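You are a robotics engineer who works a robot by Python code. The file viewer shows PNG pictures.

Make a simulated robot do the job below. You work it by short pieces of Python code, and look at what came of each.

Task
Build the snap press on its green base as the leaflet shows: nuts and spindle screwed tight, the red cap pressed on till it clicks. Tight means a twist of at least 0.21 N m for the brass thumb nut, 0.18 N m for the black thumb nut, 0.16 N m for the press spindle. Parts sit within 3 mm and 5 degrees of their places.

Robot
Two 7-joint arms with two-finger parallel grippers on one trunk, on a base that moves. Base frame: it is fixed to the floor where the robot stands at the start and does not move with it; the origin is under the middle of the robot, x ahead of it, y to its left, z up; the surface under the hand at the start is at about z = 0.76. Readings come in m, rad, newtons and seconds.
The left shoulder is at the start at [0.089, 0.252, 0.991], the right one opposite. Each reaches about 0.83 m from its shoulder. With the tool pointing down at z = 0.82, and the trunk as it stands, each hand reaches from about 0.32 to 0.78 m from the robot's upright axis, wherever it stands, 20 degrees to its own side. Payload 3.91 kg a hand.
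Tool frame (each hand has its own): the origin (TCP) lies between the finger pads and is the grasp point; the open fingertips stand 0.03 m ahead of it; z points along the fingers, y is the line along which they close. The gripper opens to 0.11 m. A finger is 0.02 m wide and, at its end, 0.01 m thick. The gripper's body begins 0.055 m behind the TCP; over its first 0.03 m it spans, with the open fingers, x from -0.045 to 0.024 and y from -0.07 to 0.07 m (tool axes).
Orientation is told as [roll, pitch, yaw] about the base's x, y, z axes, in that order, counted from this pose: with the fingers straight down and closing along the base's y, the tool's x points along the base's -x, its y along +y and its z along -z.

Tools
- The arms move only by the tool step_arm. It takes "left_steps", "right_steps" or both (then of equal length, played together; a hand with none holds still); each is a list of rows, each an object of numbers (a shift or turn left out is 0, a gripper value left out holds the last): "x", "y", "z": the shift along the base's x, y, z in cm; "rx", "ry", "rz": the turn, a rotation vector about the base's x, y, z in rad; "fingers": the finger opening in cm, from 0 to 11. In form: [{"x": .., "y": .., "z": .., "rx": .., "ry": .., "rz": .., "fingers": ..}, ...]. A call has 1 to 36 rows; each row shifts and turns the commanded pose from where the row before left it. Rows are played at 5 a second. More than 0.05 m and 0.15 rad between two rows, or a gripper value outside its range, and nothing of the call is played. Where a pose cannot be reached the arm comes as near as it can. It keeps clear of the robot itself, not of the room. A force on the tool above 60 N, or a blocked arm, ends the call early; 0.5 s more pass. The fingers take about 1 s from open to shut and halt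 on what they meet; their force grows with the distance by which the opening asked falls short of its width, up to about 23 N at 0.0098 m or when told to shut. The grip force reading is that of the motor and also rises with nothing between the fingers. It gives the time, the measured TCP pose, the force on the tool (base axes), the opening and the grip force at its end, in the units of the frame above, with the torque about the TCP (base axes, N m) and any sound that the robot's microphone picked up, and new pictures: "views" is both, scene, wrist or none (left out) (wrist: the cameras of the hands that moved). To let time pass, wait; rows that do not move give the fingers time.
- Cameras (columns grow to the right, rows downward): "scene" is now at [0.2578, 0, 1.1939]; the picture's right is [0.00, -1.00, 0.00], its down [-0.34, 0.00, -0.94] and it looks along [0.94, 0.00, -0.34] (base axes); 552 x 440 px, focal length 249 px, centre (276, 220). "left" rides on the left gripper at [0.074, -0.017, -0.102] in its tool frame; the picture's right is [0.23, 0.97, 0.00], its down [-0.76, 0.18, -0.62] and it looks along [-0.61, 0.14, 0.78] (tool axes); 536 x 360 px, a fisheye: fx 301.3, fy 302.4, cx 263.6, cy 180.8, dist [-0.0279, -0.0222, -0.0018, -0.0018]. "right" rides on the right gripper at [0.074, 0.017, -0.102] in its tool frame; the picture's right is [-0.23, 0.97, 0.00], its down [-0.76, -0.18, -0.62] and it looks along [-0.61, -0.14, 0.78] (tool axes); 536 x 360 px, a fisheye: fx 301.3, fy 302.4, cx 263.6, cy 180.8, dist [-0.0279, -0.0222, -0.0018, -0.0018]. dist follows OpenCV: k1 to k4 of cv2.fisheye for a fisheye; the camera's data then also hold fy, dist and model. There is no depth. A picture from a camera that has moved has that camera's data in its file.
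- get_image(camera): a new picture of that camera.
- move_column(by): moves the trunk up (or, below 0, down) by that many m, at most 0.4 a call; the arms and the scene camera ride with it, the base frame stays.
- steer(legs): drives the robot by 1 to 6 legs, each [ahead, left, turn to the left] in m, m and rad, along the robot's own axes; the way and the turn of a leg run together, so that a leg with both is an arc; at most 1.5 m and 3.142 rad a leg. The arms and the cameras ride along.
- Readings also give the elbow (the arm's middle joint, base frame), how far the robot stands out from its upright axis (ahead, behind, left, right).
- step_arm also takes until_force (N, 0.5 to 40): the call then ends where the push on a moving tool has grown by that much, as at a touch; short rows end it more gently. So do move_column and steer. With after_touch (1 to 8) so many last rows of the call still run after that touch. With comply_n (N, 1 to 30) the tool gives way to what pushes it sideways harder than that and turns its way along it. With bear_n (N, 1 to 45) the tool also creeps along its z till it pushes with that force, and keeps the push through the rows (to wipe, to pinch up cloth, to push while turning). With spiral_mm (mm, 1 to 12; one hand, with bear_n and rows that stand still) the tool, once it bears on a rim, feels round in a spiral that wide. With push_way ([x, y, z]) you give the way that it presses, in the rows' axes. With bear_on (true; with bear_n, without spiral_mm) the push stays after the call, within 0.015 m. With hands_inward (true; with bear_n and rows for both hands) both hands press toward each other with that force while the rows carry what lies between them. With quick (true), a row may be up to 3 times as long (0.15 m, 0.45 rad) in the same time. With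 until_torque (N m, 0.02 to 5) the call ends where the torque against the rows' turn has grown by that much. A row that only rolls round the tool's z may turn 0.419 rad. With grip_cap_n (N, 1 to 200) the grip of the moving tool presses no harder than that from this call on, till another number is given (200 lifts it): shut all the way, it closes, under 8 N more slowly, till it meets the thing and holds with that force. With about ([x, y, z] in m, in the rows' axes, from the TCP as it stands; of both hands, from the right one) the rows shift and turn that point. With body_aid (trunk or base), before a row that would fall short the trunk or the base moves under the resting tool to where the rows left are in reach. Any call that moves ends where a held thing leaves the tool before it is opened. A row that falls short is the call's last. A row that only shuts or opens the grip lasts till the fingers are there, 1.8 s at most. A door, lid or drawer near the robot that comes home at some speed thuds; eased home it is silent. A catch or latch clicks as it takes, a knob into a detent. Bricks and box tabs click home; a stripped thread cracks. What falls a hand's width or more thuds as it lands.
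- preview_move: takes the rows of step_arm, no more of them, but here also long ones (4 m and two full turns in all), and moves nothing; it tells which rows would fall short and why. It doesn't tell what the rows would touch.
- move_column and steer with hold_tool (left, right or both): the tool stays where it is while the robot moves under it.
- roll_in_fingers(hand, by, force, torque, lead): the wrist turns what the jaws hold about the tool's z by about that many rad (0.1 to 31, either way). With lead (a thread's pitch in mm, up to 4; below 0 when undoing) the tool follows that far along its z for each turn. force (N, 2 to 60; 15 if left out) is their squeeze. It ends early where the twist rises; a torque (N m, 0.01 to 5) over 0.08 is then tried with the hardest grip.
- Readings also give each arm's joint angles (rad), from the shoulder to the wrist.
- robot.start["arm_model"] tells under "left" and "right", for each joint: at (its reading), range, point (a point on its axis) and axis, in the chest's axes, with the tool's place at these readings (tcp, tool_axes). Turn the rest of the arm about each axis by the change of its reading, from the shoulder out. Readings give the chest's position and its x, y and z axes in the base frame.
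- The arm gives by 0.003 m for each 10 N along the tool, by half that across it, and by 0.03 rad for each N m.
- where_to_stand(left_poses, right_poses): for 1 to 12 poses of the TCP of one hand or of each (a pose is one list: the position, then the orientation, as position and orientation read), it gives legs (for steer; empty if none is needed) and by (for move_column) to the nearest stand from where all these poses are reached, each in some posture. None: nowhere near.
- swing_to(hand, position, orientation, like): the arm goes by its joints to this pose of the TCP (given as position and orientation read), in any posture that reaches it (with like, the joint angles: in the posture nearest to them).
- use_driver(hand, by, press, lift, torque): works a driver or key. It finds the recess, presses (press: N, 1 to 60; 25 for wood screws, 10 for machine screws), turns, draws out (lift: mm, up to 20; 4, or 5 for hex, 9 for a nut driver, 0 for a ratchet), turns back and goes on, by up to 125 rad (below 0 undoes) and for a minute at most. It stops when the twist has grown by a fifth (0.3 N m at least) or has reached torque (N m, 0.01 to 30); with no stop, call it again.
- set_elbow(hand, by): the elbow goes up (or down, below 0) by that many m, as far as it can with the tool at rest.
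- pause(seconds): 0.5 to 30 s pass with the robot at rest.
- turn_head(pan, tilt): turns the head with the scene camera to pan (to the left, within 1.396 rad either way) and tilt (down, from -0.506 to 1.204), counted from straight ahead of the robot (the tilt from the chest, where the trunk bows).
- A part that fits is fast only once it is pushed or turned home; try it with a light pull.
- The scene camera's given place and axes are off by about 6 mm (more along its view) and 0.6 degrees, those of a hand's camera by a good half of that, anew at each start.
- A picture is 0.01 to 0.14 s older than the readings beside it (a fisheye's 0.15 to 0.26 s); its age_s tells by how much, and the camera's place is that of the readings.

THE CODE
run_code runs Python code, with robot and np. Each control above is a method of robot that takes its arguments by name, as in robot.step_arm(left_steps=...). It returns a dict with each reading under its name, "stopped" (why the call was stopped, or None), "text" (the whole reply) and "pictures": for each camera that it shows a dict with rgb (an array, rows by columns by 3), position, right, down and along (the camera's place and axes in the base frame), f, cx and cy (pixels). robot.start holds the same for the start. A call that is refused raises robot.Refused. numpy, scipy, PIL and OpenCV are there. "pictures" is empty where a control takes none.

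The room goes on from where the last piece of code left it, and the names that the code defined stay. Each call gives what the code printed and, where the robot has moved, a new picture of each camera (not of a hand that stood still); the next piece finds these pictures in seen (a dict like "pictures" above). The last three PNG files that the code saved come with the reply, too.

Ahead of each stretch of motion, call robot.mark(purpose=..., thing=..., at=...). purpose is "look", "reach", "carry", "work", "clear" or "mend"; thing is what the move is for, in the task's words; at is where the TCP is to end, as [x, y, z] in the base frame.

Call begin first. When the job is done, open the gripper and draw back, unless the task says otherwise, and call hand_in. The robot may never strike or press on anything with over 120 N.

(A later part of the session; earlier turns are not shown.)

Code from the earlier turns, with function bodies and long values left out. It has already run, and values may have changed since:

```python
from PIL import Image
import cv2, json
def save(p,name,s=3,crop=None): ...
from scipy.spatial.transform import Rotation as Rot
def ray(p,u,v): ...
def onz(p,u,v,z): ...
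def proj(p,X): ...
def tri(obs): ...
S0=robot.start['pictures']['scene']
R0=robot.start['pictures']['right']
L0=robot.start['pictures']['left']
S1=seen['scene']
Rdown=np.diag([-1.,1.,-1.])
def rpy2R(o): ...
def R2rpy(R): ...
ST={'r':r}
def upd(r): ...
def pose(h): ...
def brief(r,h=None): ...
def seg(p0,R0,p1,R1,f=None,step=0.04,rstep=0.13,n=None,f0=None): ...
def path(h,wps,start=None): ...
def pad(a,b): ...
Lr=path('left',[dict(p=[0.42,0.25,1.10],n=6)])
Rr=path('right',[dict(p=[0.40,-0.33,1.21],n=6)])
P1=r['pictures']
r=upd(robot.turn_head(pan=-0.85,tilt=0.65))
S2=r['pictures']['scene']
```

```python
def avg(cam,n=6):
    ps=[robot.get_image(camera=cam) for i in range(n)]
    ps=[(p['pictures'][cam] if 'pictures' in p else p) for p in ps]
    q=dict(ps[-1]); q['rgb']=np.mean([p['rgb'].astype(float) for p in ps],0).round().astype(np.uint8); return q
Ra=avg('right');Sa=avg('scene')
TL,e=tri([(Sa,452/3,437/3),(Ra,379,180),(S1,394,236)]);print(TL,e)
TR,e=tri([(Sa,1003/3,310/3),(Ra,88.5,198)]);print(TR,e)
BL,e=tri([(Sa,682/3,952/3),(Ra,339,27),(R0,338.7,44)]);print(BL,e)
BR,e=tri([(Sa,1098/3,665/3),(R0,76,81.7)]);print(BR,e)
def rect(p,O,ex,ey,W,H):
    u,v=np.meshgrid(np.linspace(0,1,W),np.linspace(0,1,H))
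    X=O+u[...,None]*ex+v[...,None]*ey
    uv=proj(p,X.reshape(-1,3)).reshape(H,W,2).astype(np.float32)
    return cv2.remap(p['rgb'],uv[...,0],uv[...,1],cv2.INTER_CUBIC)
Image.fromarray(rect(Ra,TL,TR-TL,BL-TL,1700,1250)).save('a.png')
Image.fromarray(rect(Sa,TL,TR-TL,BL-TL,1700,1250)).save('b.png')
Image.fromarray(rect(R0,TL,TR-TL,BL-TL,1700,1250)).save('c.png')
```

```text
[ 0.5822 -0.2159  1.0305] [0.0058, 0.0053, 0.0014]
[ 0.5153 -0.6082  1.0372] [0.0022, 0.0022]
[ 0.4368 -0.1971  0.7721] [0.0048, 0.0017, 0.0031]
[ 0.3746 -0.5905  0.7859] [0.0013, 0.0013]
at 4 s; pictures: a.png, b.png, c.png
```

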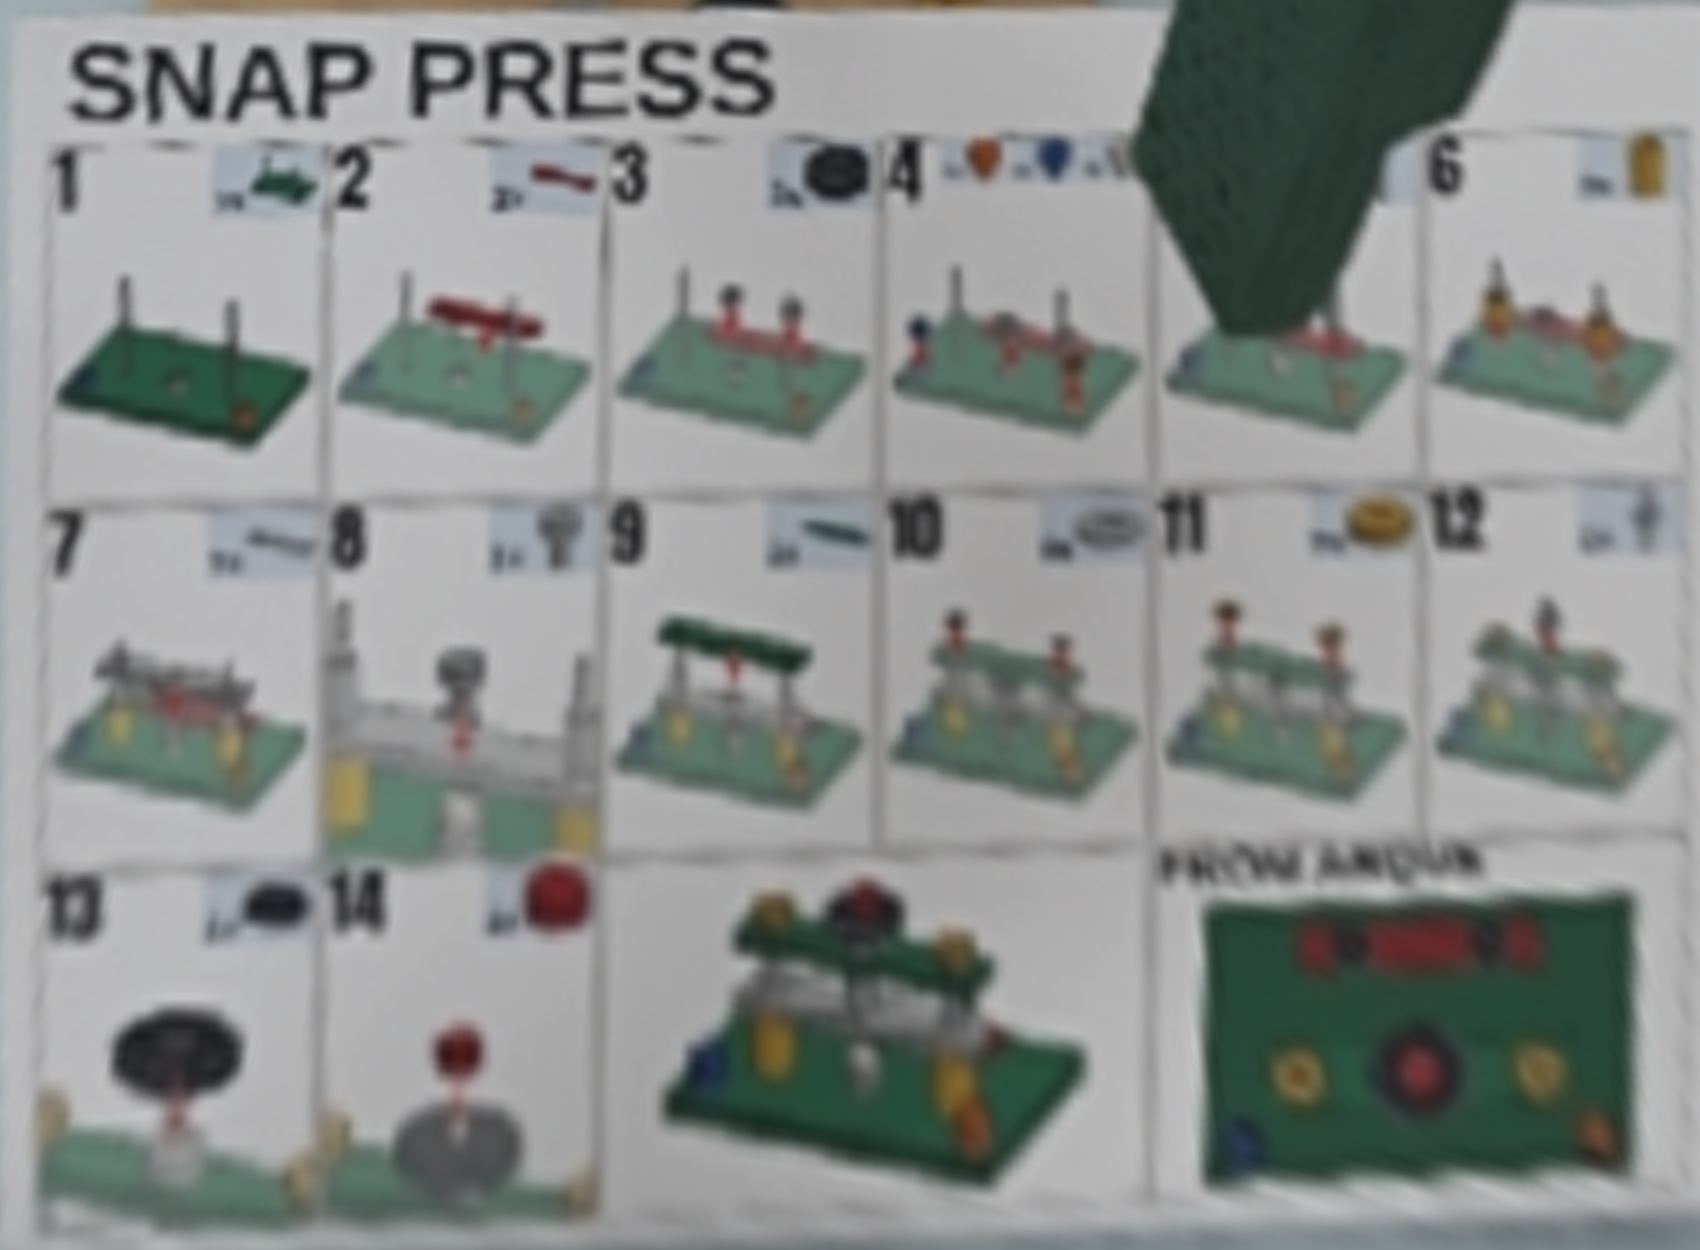

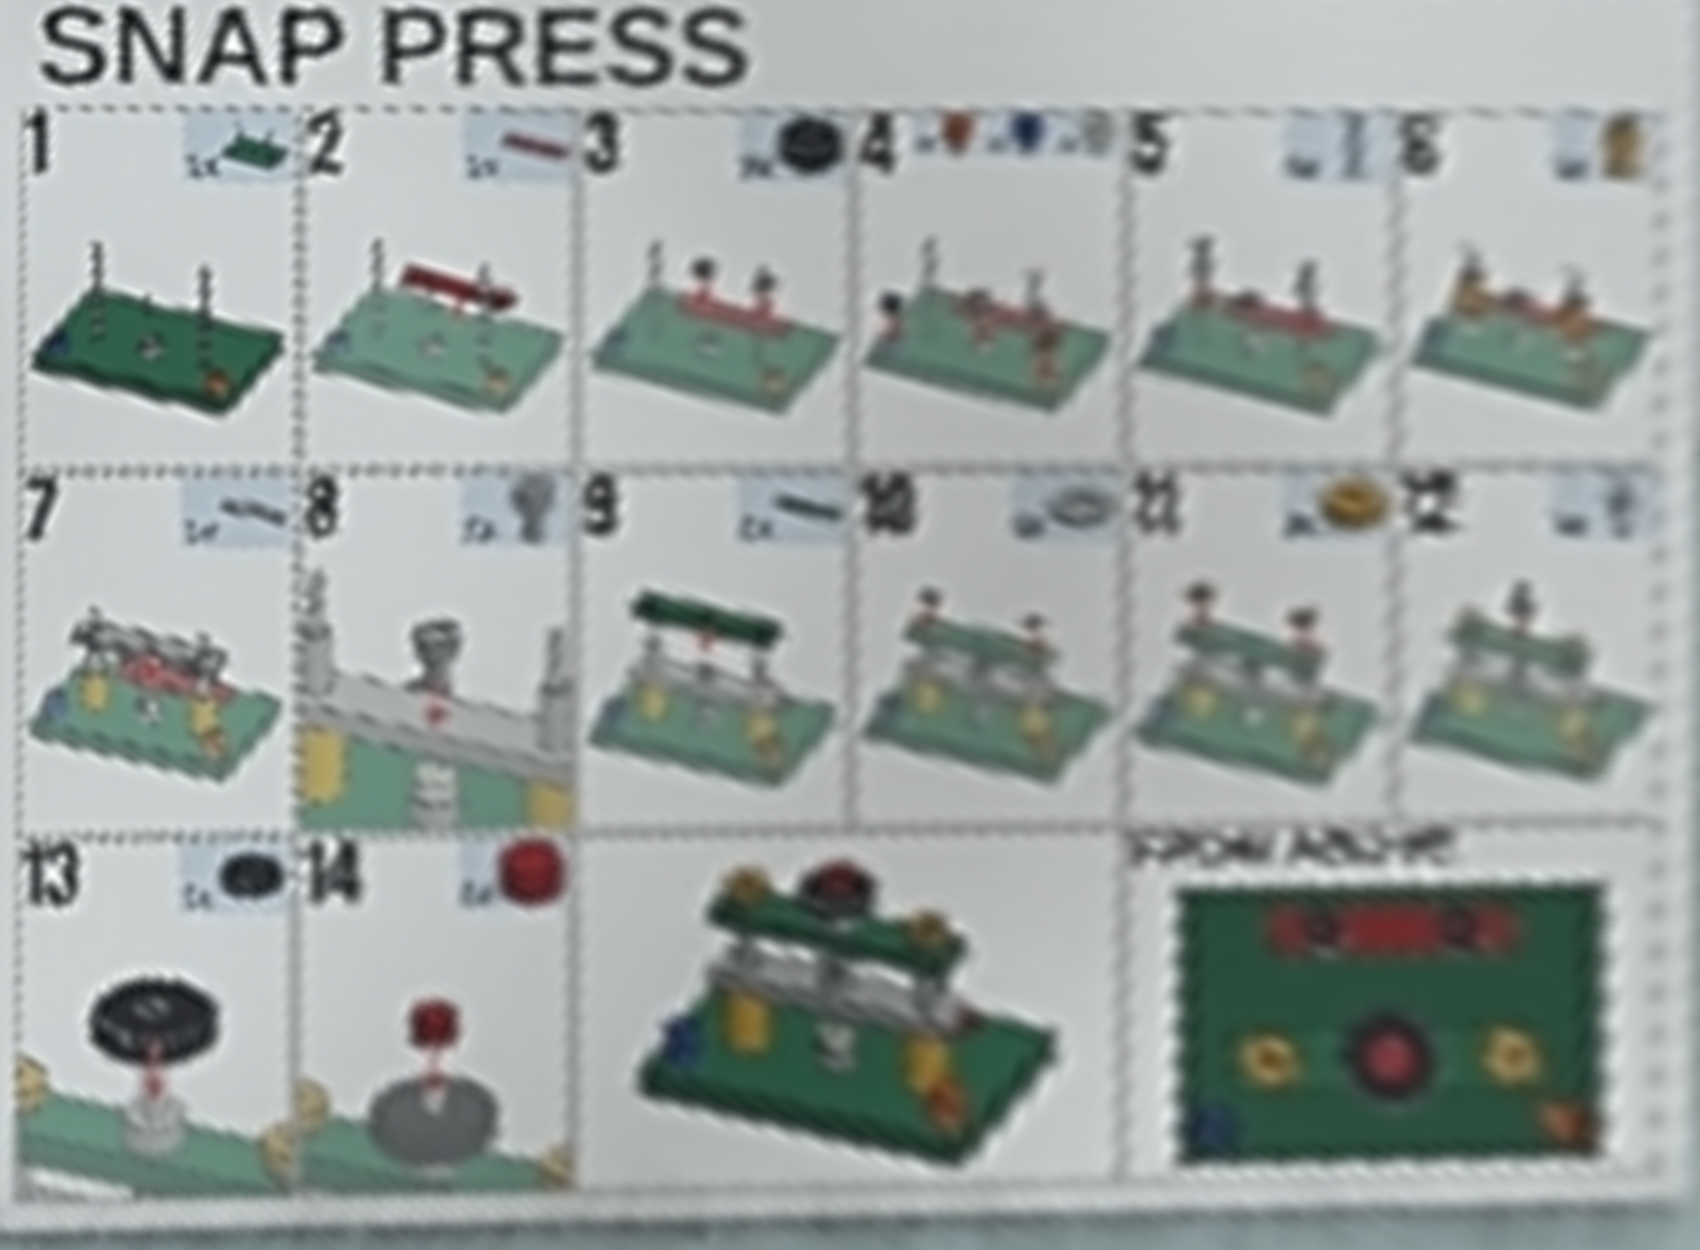

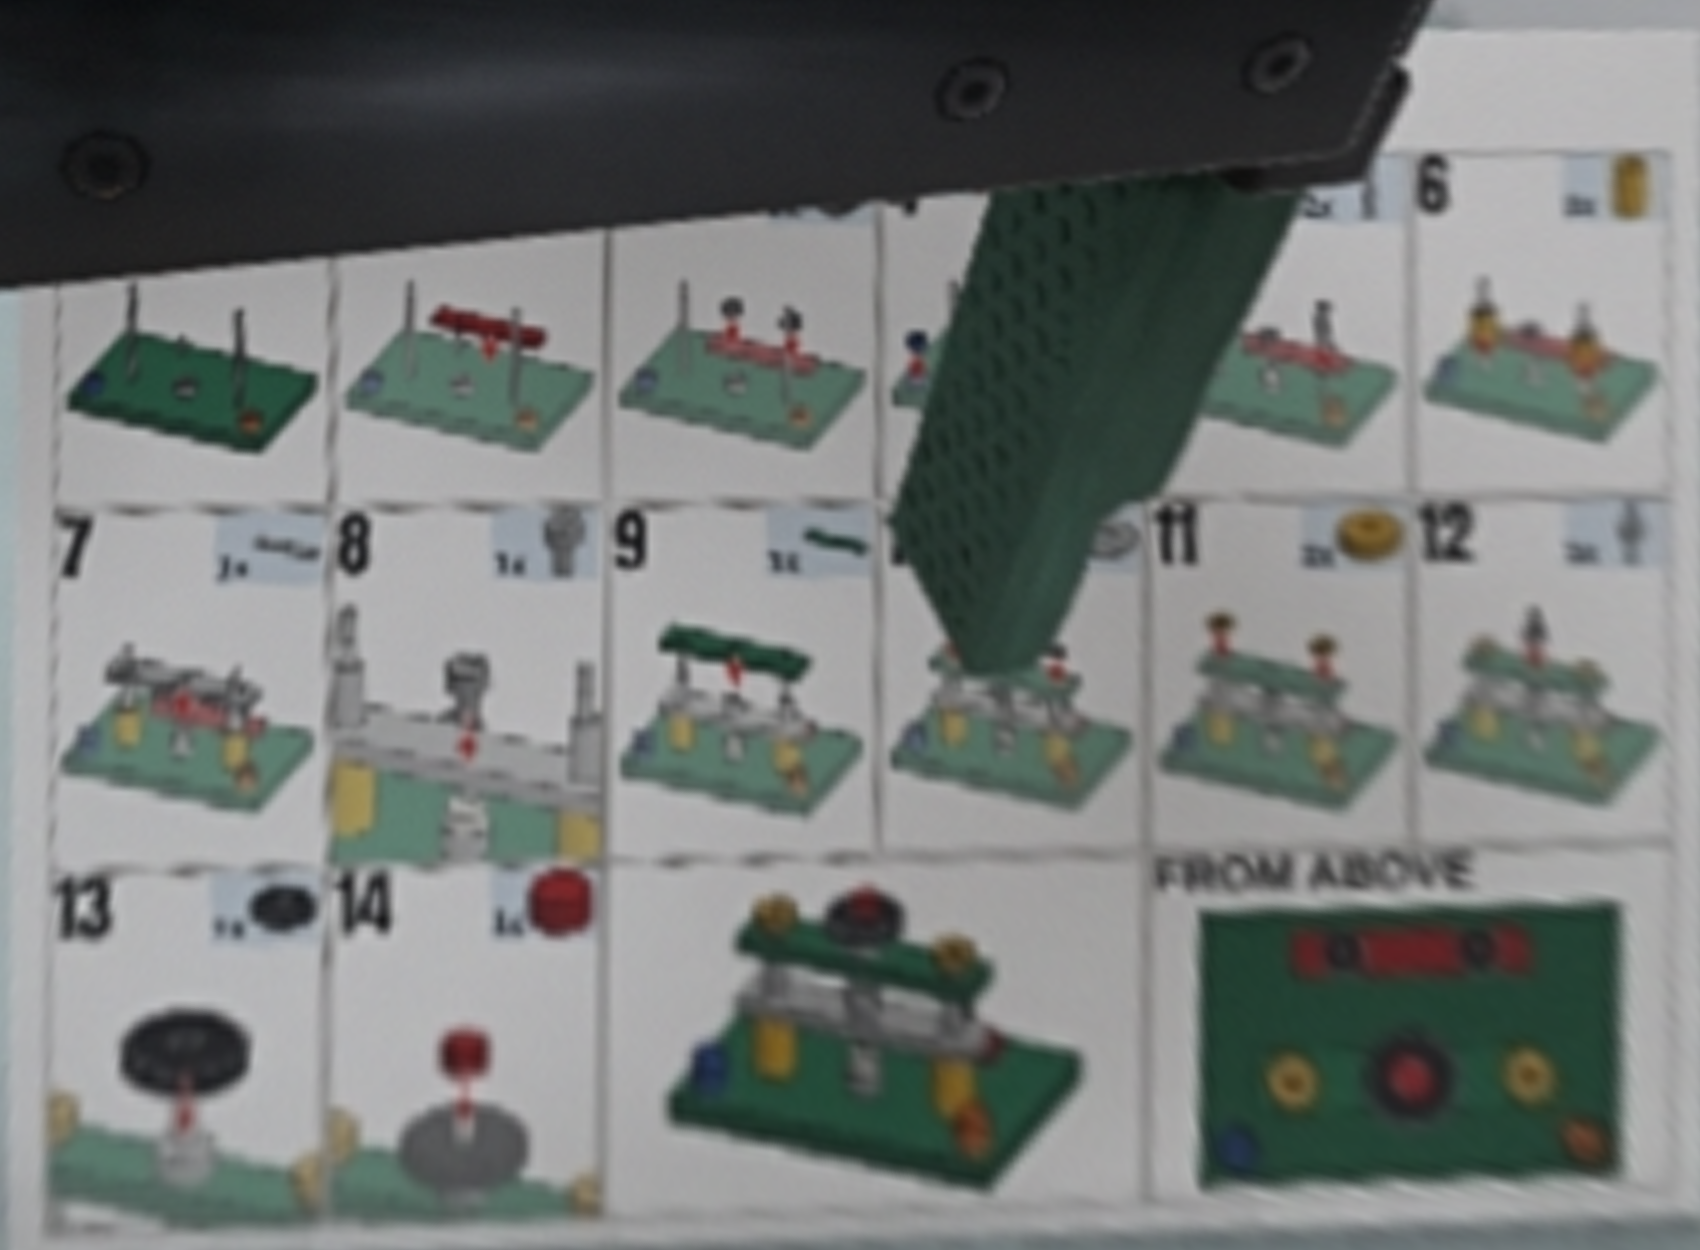

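```python
import time
print('edge',onz(Sa,290/3,1319/3,0.76),onz(Sa,800/3,925/3,0.76),onz(Sa,1318/3,545/3,0.76))
print('back',onz(Sa,5/3,640/3,0.76),onz(Sa,1050/3,445/3,0.76))
print('board FL',tri([(Sa,444/3,783/3),(S1,331.5,329)]),onz(Sa,444/3,783/3,0.765))
print('board BL',tri([(Sa,326/3,596/3),(S1,317,251)]),onz(Sa,326/3,596/3,0.765))
SB=P1['scene']
print('shelf back',ray(SB,545/3,176/3),'front',ray(SB,400/3,97/3))
for u,v in [(545/3,176/3),(1650/3,165/3)]:
    o,d=ray(SB,u,v); print(o+d*(1.12-o[0])/d[0])
Lp=P1['left']
print('post top L',tri([(SB,571/3,825/3),(Lp,130,216)]))
print('orange',tri([(SB,844/3,1022/3),(Lp,69,120),(Ra,418,103),(Sa,270/3,913/3)]))
print('sleeve top',tri([(SB,1003/3,714/3),(Sa,351/3,522/3)]), onz(SB,997/3,800/3,0.77))
for P in ([[0.95,-0.3,0.82,0,0,0],[0.9,-0.52,0.82,0,0,0],[0.66,0.13,0.82,0,0,0]],[[0.95,-0.3,0.82,0,-0.0,0]],[[0.85,-0.3,0.82,0,-0.0,0]]):
    try: print(robot.where_to_stand(right_poses=P)['text'])
    except Exception as e: print(e)
```

```text
edge [0.4416 0.0166 0.76  ] [ 0.408  -0.2584  0.76  ] [ 0.2978 -0.9976  0.76  ]
back [1.1696 0.0102 0.76  ] [ 0.6699 -1.0717  0.76  ]
board FL (array([ 0.6473, -0.1607,  0.7897]), [0.0043, 0.0043]) [ 0.6807 -0.1706  0.765 ]
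board BL (array([ 1.003 , -0.2137,  0.7723]), [0.0009, 0.0009]) [ 1.0158 -0.2156  0.765 ]
shelf back (array([ 0.2569, -0.0084,  1.1919]), array([0.9571, 0.2224, 0.1856])) front (array([ 0.2569, -0.0084,  1.1919]), array([0.9093, 0.34  , 0.2398]))
[1.12   0.1922 1.3592]
[ 1.12   -0.9668  1.3889]
post top L (array([0.6572, 0.1146, 0.9314]), [0.0024, 0.0024])
orange (array([ 0.6025, -0.052 ,  0.8076]), [0.0049, 0.0022, 0.0079, 0.0052])
sleeve top (array([ 0.8816, -0.2294,  0.8836]), [0.0021, 0.0021]) [ 0.907  -0.2398  0.77  ]
legs: [[0.15, -0.225, 0.0], [0.0, 0.0, 1.047]]
by: 0.0
legs: [[0.225, 0.075, 0.0], [0.0, 0.0, 0.524]]
by: 0.0
legs: [[0.225, 0.075, 0.0], [0.0, 0.0, 0.262]]
by: 0.0
at 4 s; pictures: scene
```

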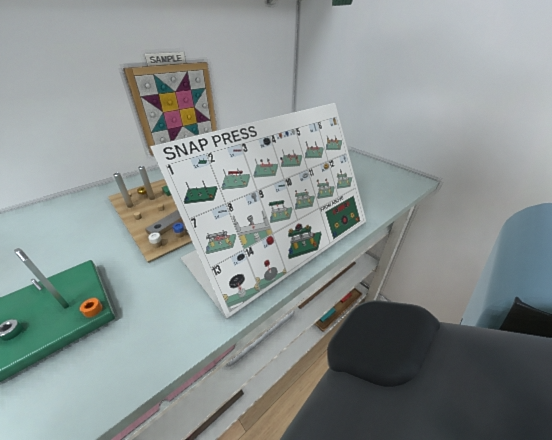

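```python
robot.mark(purpose="look",thing="table edge",at=[0.40,-0.33,1.21])
r=upd(robot.turn_head(pan=0.0,tilt=1.2));print(r['head pan, tilt'],r['stopped'])
S3=r['pictures']['scene'];print({a:b for a,b in S3.items() if a!='rgb'})
save(S3,'a.png',3)
```

```text
[-0.002, 1.199] None
{'position': array([ 0.217 , -0.0001,  1.1239]), 'right': array([-0.0012, -1.    ,  0.    ]), 'down': array([-0.9317,  0.0011, -0.3633]), 'along': array([ 0.3633, -0.0004, -0.9317]), 'f': 249.2, 'cx': 276.0, 'cy': 220.0, 'age_s': 0.048}
at 6 s; pictures: scene, a.png
```

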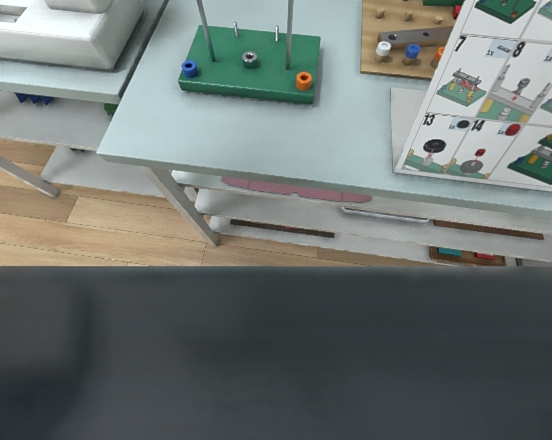

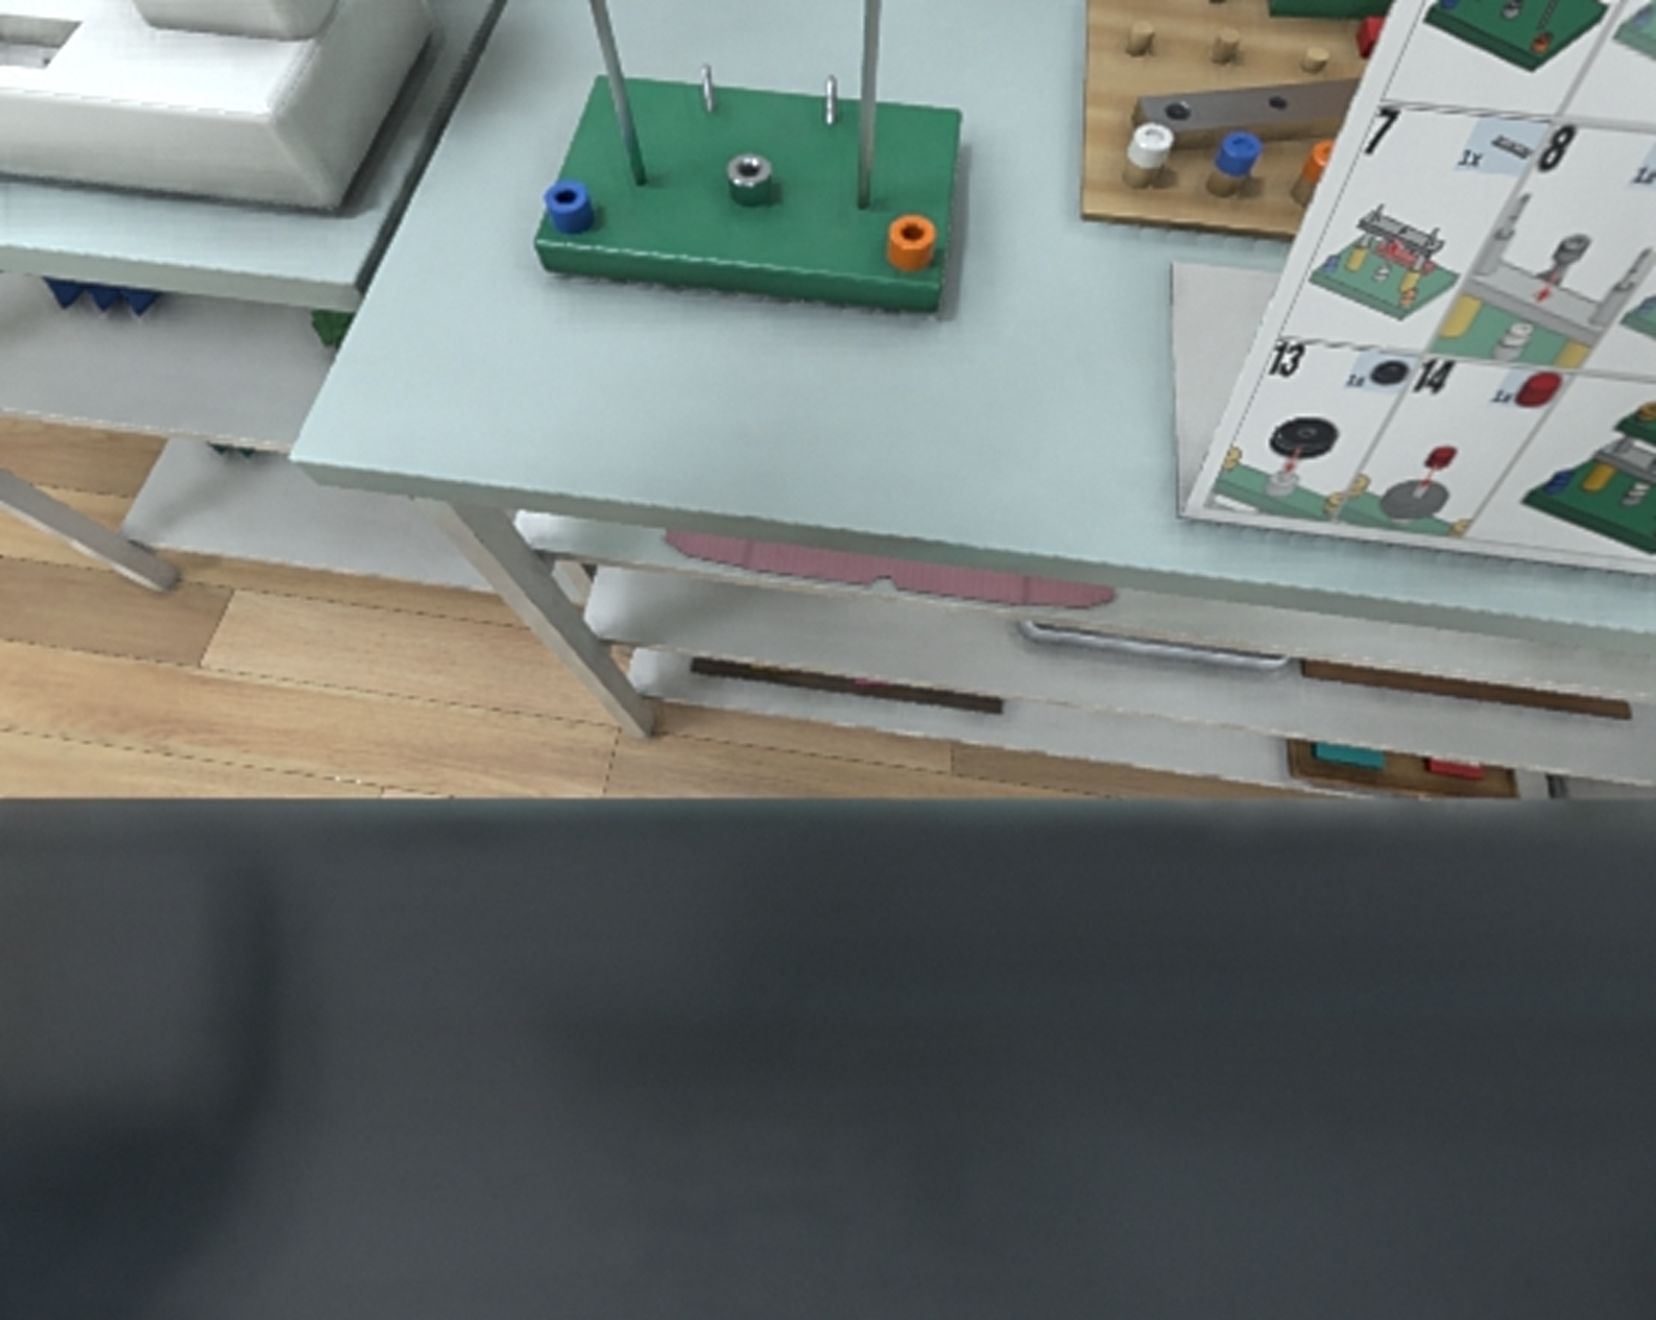

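```python
print(onz(S3,217,245,0.0),onz(S3,97,153,0.76),onz(S3,551,212,0.76))
def prev(h,p,o=(0,0,0)):
    p0,R0_=pose(h)
    rows=seg(p0,R0_,p,rpy2R(o),n=1)
    return robot.preview_move(**{h+'_steps':rows})['text']
for z in (0.8,1.05,1.2):
    for x in (0.6,0.65,0.7,0.75,0.8,0.85):
        print(z,x,prev('right',[x,-0.252,z]))
```

```text
[0.5306 0.2744 0.    ] [0.4852 0.313  0.76  ] [ 0.372  -0.4367  0.76  ]
0.8 0.6 every row is in reach
0.8 0.65 every row is in reach
0.8 0.7 right hand would fall short: row 1 (row 1: joint 2 at its end (1 is at the shoulder); short by 0.078 m and 0.0 rad; another posture of the arm reaches the last pose; with body_aid the robot looks for a place from which the rows are in reach)
0.8 0.75 right hand would fall short: row 1 (row 1: joint 2 at its end (1 is at the shoulder); short by 0.154 m and 0.0 rad; the last pose is in reach with the trunk moved by -0.1 m; with body_aid the robot looks for a place from which the rows are in reach)
0.8 0.8 right hand would fall short: row 1 (row 1: joint 2 at its end (1 is at the shoulder); short by 0.225 m and 0.0 rad; no clear posture reaches the last pose from here; it does with the base 0.1 m ahead and 0.0 to the left and the trunk moved by -0.15; with body_aid the robot looks for a place from which the rows are in reach)
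0.8 0.85 right hand would fall short: row 1 (row 1: joint 2 at its end (1 is at the shoulder); short by 0.291 m and 0.0 rad; no clear posture reaches the last pose from here; it does with the base 0.2 m ahead and 0.0 to the left; with body_aid the robot looks for a place from which the rows are in reach)
1.05 0.6 right hand would fall short: row 1 (row 1: joint 2 at its end (1 is at the shoulder); short by 0.009 m and 0.0 rad; another posture of the arm reaches the last pose; with body_aid the robot looks for a place from which the rows are in reach)
1.05 0.65 right hand would fall short: row 1 (row 1: joint 2, 6 at its end (1 is at the shoulder); short by 0.078 m and 0.0 rad; another posture of the arm reaches the last pose; with body_aid the robot looks for a place from which the rows are in reach)
1.05 0.7 right hand would fall short: row 1 (row 1: joint 2, 6 at its end (1 is at the shoulder); short by 0.147 m and 0.0 rad; the last pose is in reach with the trunk moved by 0.15 m; with body_aid the robot looks for a place from which the rows are in reach)
1.05 0.75 right hand would fall short: row 1 (row 1: joint 2, 6 at its end (1 is at the shoulder); short by 0.209 m and 0.0 rad; no clear posture reaches the last pose from here; it does with the base 0.1 m ahead and 0.0 to the left and the trunk moved by 0.15; with body_aid the robot looks for a place from which the rows are in reach)
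1.05 0.8 right hand would fall short: row 1 (row 1: joint 2, 6 at its end (1 is at the shoulder); short by 0.268 m and 0.0 rad; no clear posture reaches the last pose from here; it does with the base 0.2 m ahead and 0.0 to the left; with body_aid the robot looks for a place from which the rows are in reach)
1.05 0.85 right hand would fall short: row 1 (row 1: joint 2, 6 at its end (1 is at the shoulder); short by 0.327 m and 0.0 rad; no clear posture reaches the last pose from here; it does with the base 0.2 m ahead and 0.0 to the left and the trunk moved by 0.15; with body_aid the robot looks for a place from which the rows are in reach)
1.2 0.6 right hand would fall short: row 1 (row 1: joint 2, 6 at its end (1 is at the shoulder); short by 0.129 m and 0.0 rad; the last pose is in reach with the trunk moved by 0.15 m; with body_aid the robot looks for a place from which the rows are in reach)
1.2 0.65 right hand would fall short: row 1 (row 1: joint 2, 6 at its end (1 is at the shoulder); short by 0.175 m and 0.0 rad; the last pose is in reach with the trunk moved by 0.15 m; with body_aid the robot looks for a place from which the rows are in reach)
1.2 0.7 right hand would fall short: row 1 (row 1: joint 2, 6 at its end (1 is at the shoulder); short by 0.227 m and 0.0 rad; no clear posture reaches the last pose from here; it does with the base 0.1 m ahead and 0.0 to the left and the trunk moved by 0.15; with body_aid the robot looks for a place from which the rows are in reach)
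1.2 0.75 right hand would fall short: row 1 (row 1: joint 2, 6 at its end (1 is at the shoulder); short by 0.276 m and 0.0 rad; no clear posture reaches the last pose from here; it does with the base 0.2 m ahead and 0.0 to the left and the trunk moved by 0.15; with body_aid the robot looks for a place from which the rows are in reach)
1.2 0.8 right hand would fall short: row 1 (row 1: joint 2, 6 at its end (1 is at the shoulder); short by 0.326 m and 0.0 rad; no clear posture reaches the last pose from here; it does with the base 0.2 m ahead and 0.0 to the left and the trunk moved by 0.15; with body_aid the robot looks for a place from which the rows are in reach)
1.2 0.85 right hand would fall short: row 1 (row 1: joint 2, 6 at its end (1 is at the shoulder); short by 0.374 m and 0.0 rad; no clear posture reaches the last pose from here; it does with the base 0.3 m ahead and 0.0 to the left and the trunk moved by 0.15; with body_aid the robot looks for a place from which the rows are in reach)
at 6 s; pictures: scene
```

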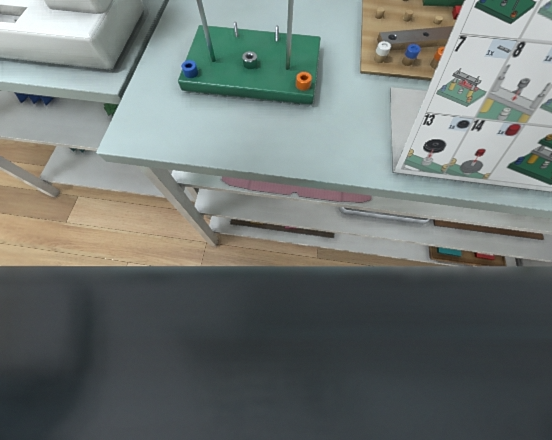

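```python
robot.mark(purpose="look",thing="parts board",at=[0.40,-0.33,1.39])
r=upd(robot.move_column(by=0.18));print(r['text'])
r=upd(robot.turn_head(pan=-0.4,tilt=0.7));print(r['head pan, tilt'],r['stopped'])
S4=avg('scene');print({a:b for a,b in S4.items() if a!='rgb'})
save(S4,'a.png',3)
```

```text
clock: 8.5
left_position: [0.4201, 0.2511, 1.2797]
left_orientation: [0.0, 0.004, -0.001]
left_force: [-0.3, -0.4, -0.8]
left_wrist_torque: [0.02, -0.01, -0.02]
left_width: 0.1099
left_gripper_force: 0.0
left_joint angles: [2.635, 0.792, -1.522, 1.676, 2.124, -2.011, 1.021]
left_elbow: [0.2557, 0.4688, 1.325]
right_position: [0.4006, -0.3304, 1.3898]
right_orientation: [-0.001, 0.002, 0.002]
right_force: [-0.7, 0.3, 0.4]
right_wrist_torque: [0.02, -0.01, 0.0]
right_width: 0.11
right_gripper_force: 0.0
right_joint angles: [0.187, 2.538, 0.703, 1.321, 2.482, -1.962, 0.419]
right_elbow: [0.1444, -0.4246, 1.44]
trunk travel left (down, up): [-0.43, 0.084]
robot x, y, heading: [-0.0019, -0.0027, -0.001]
stands out: [0.472, 0.28, 0.537, 0.504]
chest position: [0.0364, -0.0001, 1.1768]
chest axes: [[0.9166, 0.0, -0.3998], [0.0, 1.0, 0.0], [0.3998, 0.0, 0.9166]]
head pan, tilt: [-0.002, 1.199]
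[-0.4, 0.7] None
{'position': array([ 0.1811, -0.0349,  1.3506]), 'right': array([-0.3898, -0.9209,  0.    ]), 'down': array([-0.5933,  0.2511, -0.7648]), 'along': array([ 0.7043, -0.2981, -0.6443]), 'f': 249.2, 'cx': 276.0, 'cy': 220.0, 'age_s': 0.026}
at 10 s; pictures: scene, right, left, a.png
```

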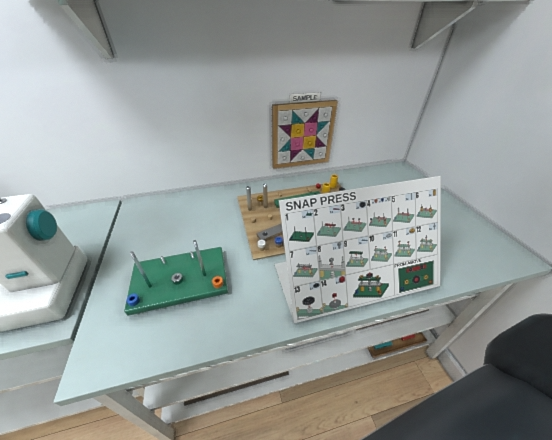

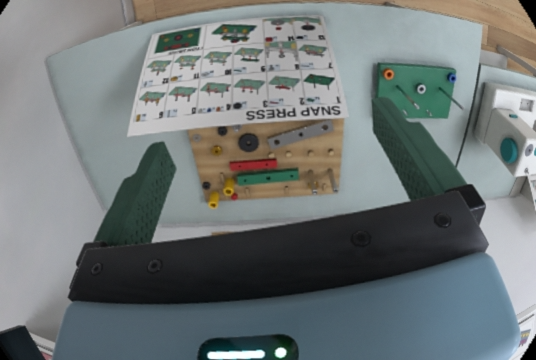

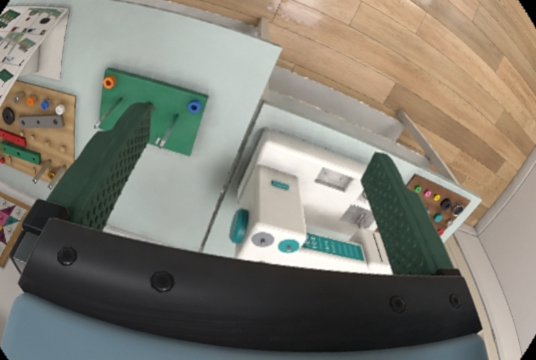

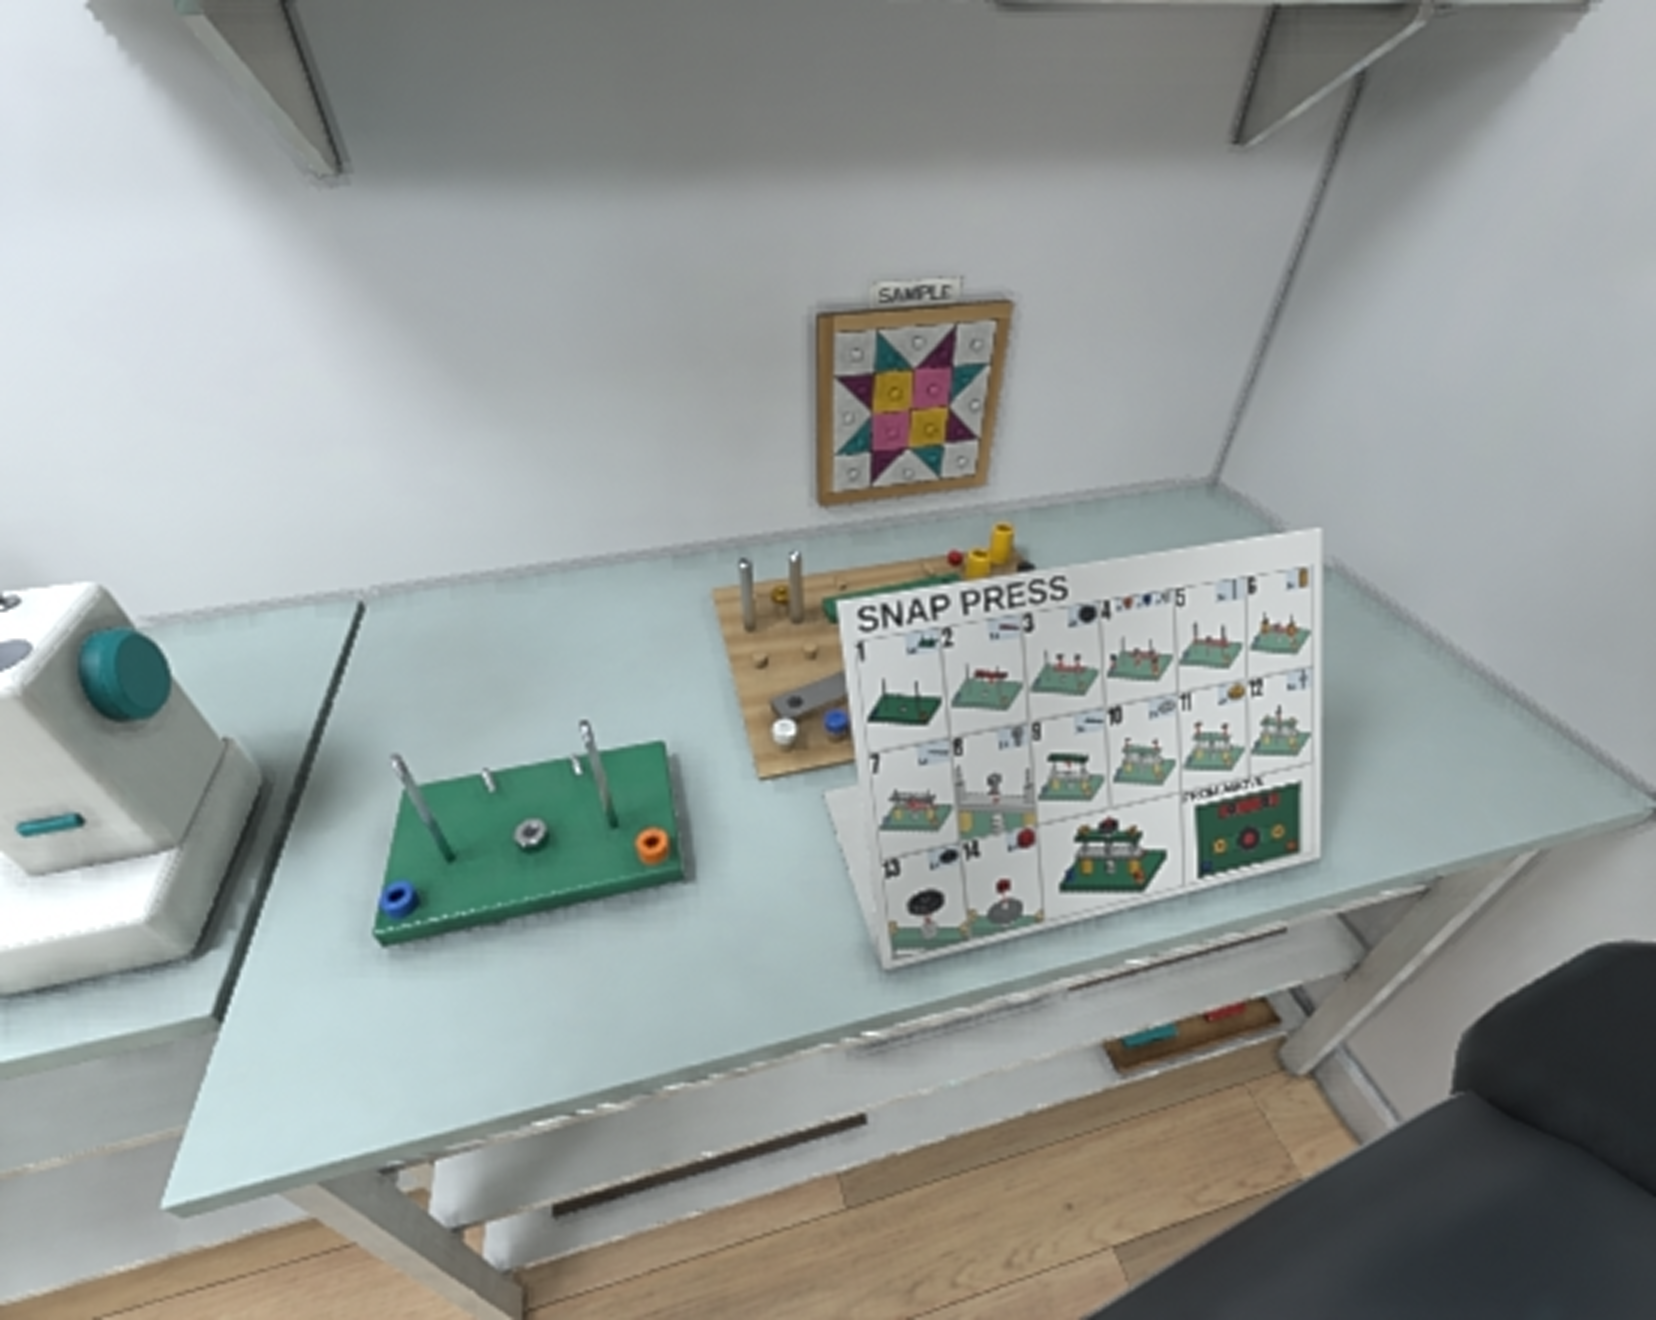

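```python
R4=avg('right');L4=avg('left')
def topview(p,x0,x1,y0,y1,z,s=3000,grid=0.05):
    W=int((y1-y0)*s);H=int((x1-x0)*s)
    im=rect(p,np.array([x1,y1,z]),np.array([0,y0-y1,0]),np.array([x0-x1,0,0]),W,H).copy()
    if grid:
        for x in np.arange(np.ceil(x0/grid)*grid,x1,grid):
            v=int((x1-x)*s);cv2.line(im,(0,v),(25,v),(255,0,255),1);cv2.putText(im,'%.2f'%x,(28,v+5),0,0.5,(255,0,255),1)
        for y in np.arange(np.ceil(y0/grid)*grid,y1,grid):
            u=int((y1-y)*s);cv2.line(im,(u,0),(u,25),(255,0,255),1);cv2.putText(im,'%.2f'%y,(u-20,40),0,0.5,(255,0,255),1)
    return im
Image.fromarray(topview(R4,0.6,1.05,-0.65,-0.12,0.78)).save('a.png')
Image.fromarray(topview(L4,0.6,1.05,-0.65,-0.12,0.78)).save('b.png')
```

```text
at 10 s; pictures: a.png, b.png
```

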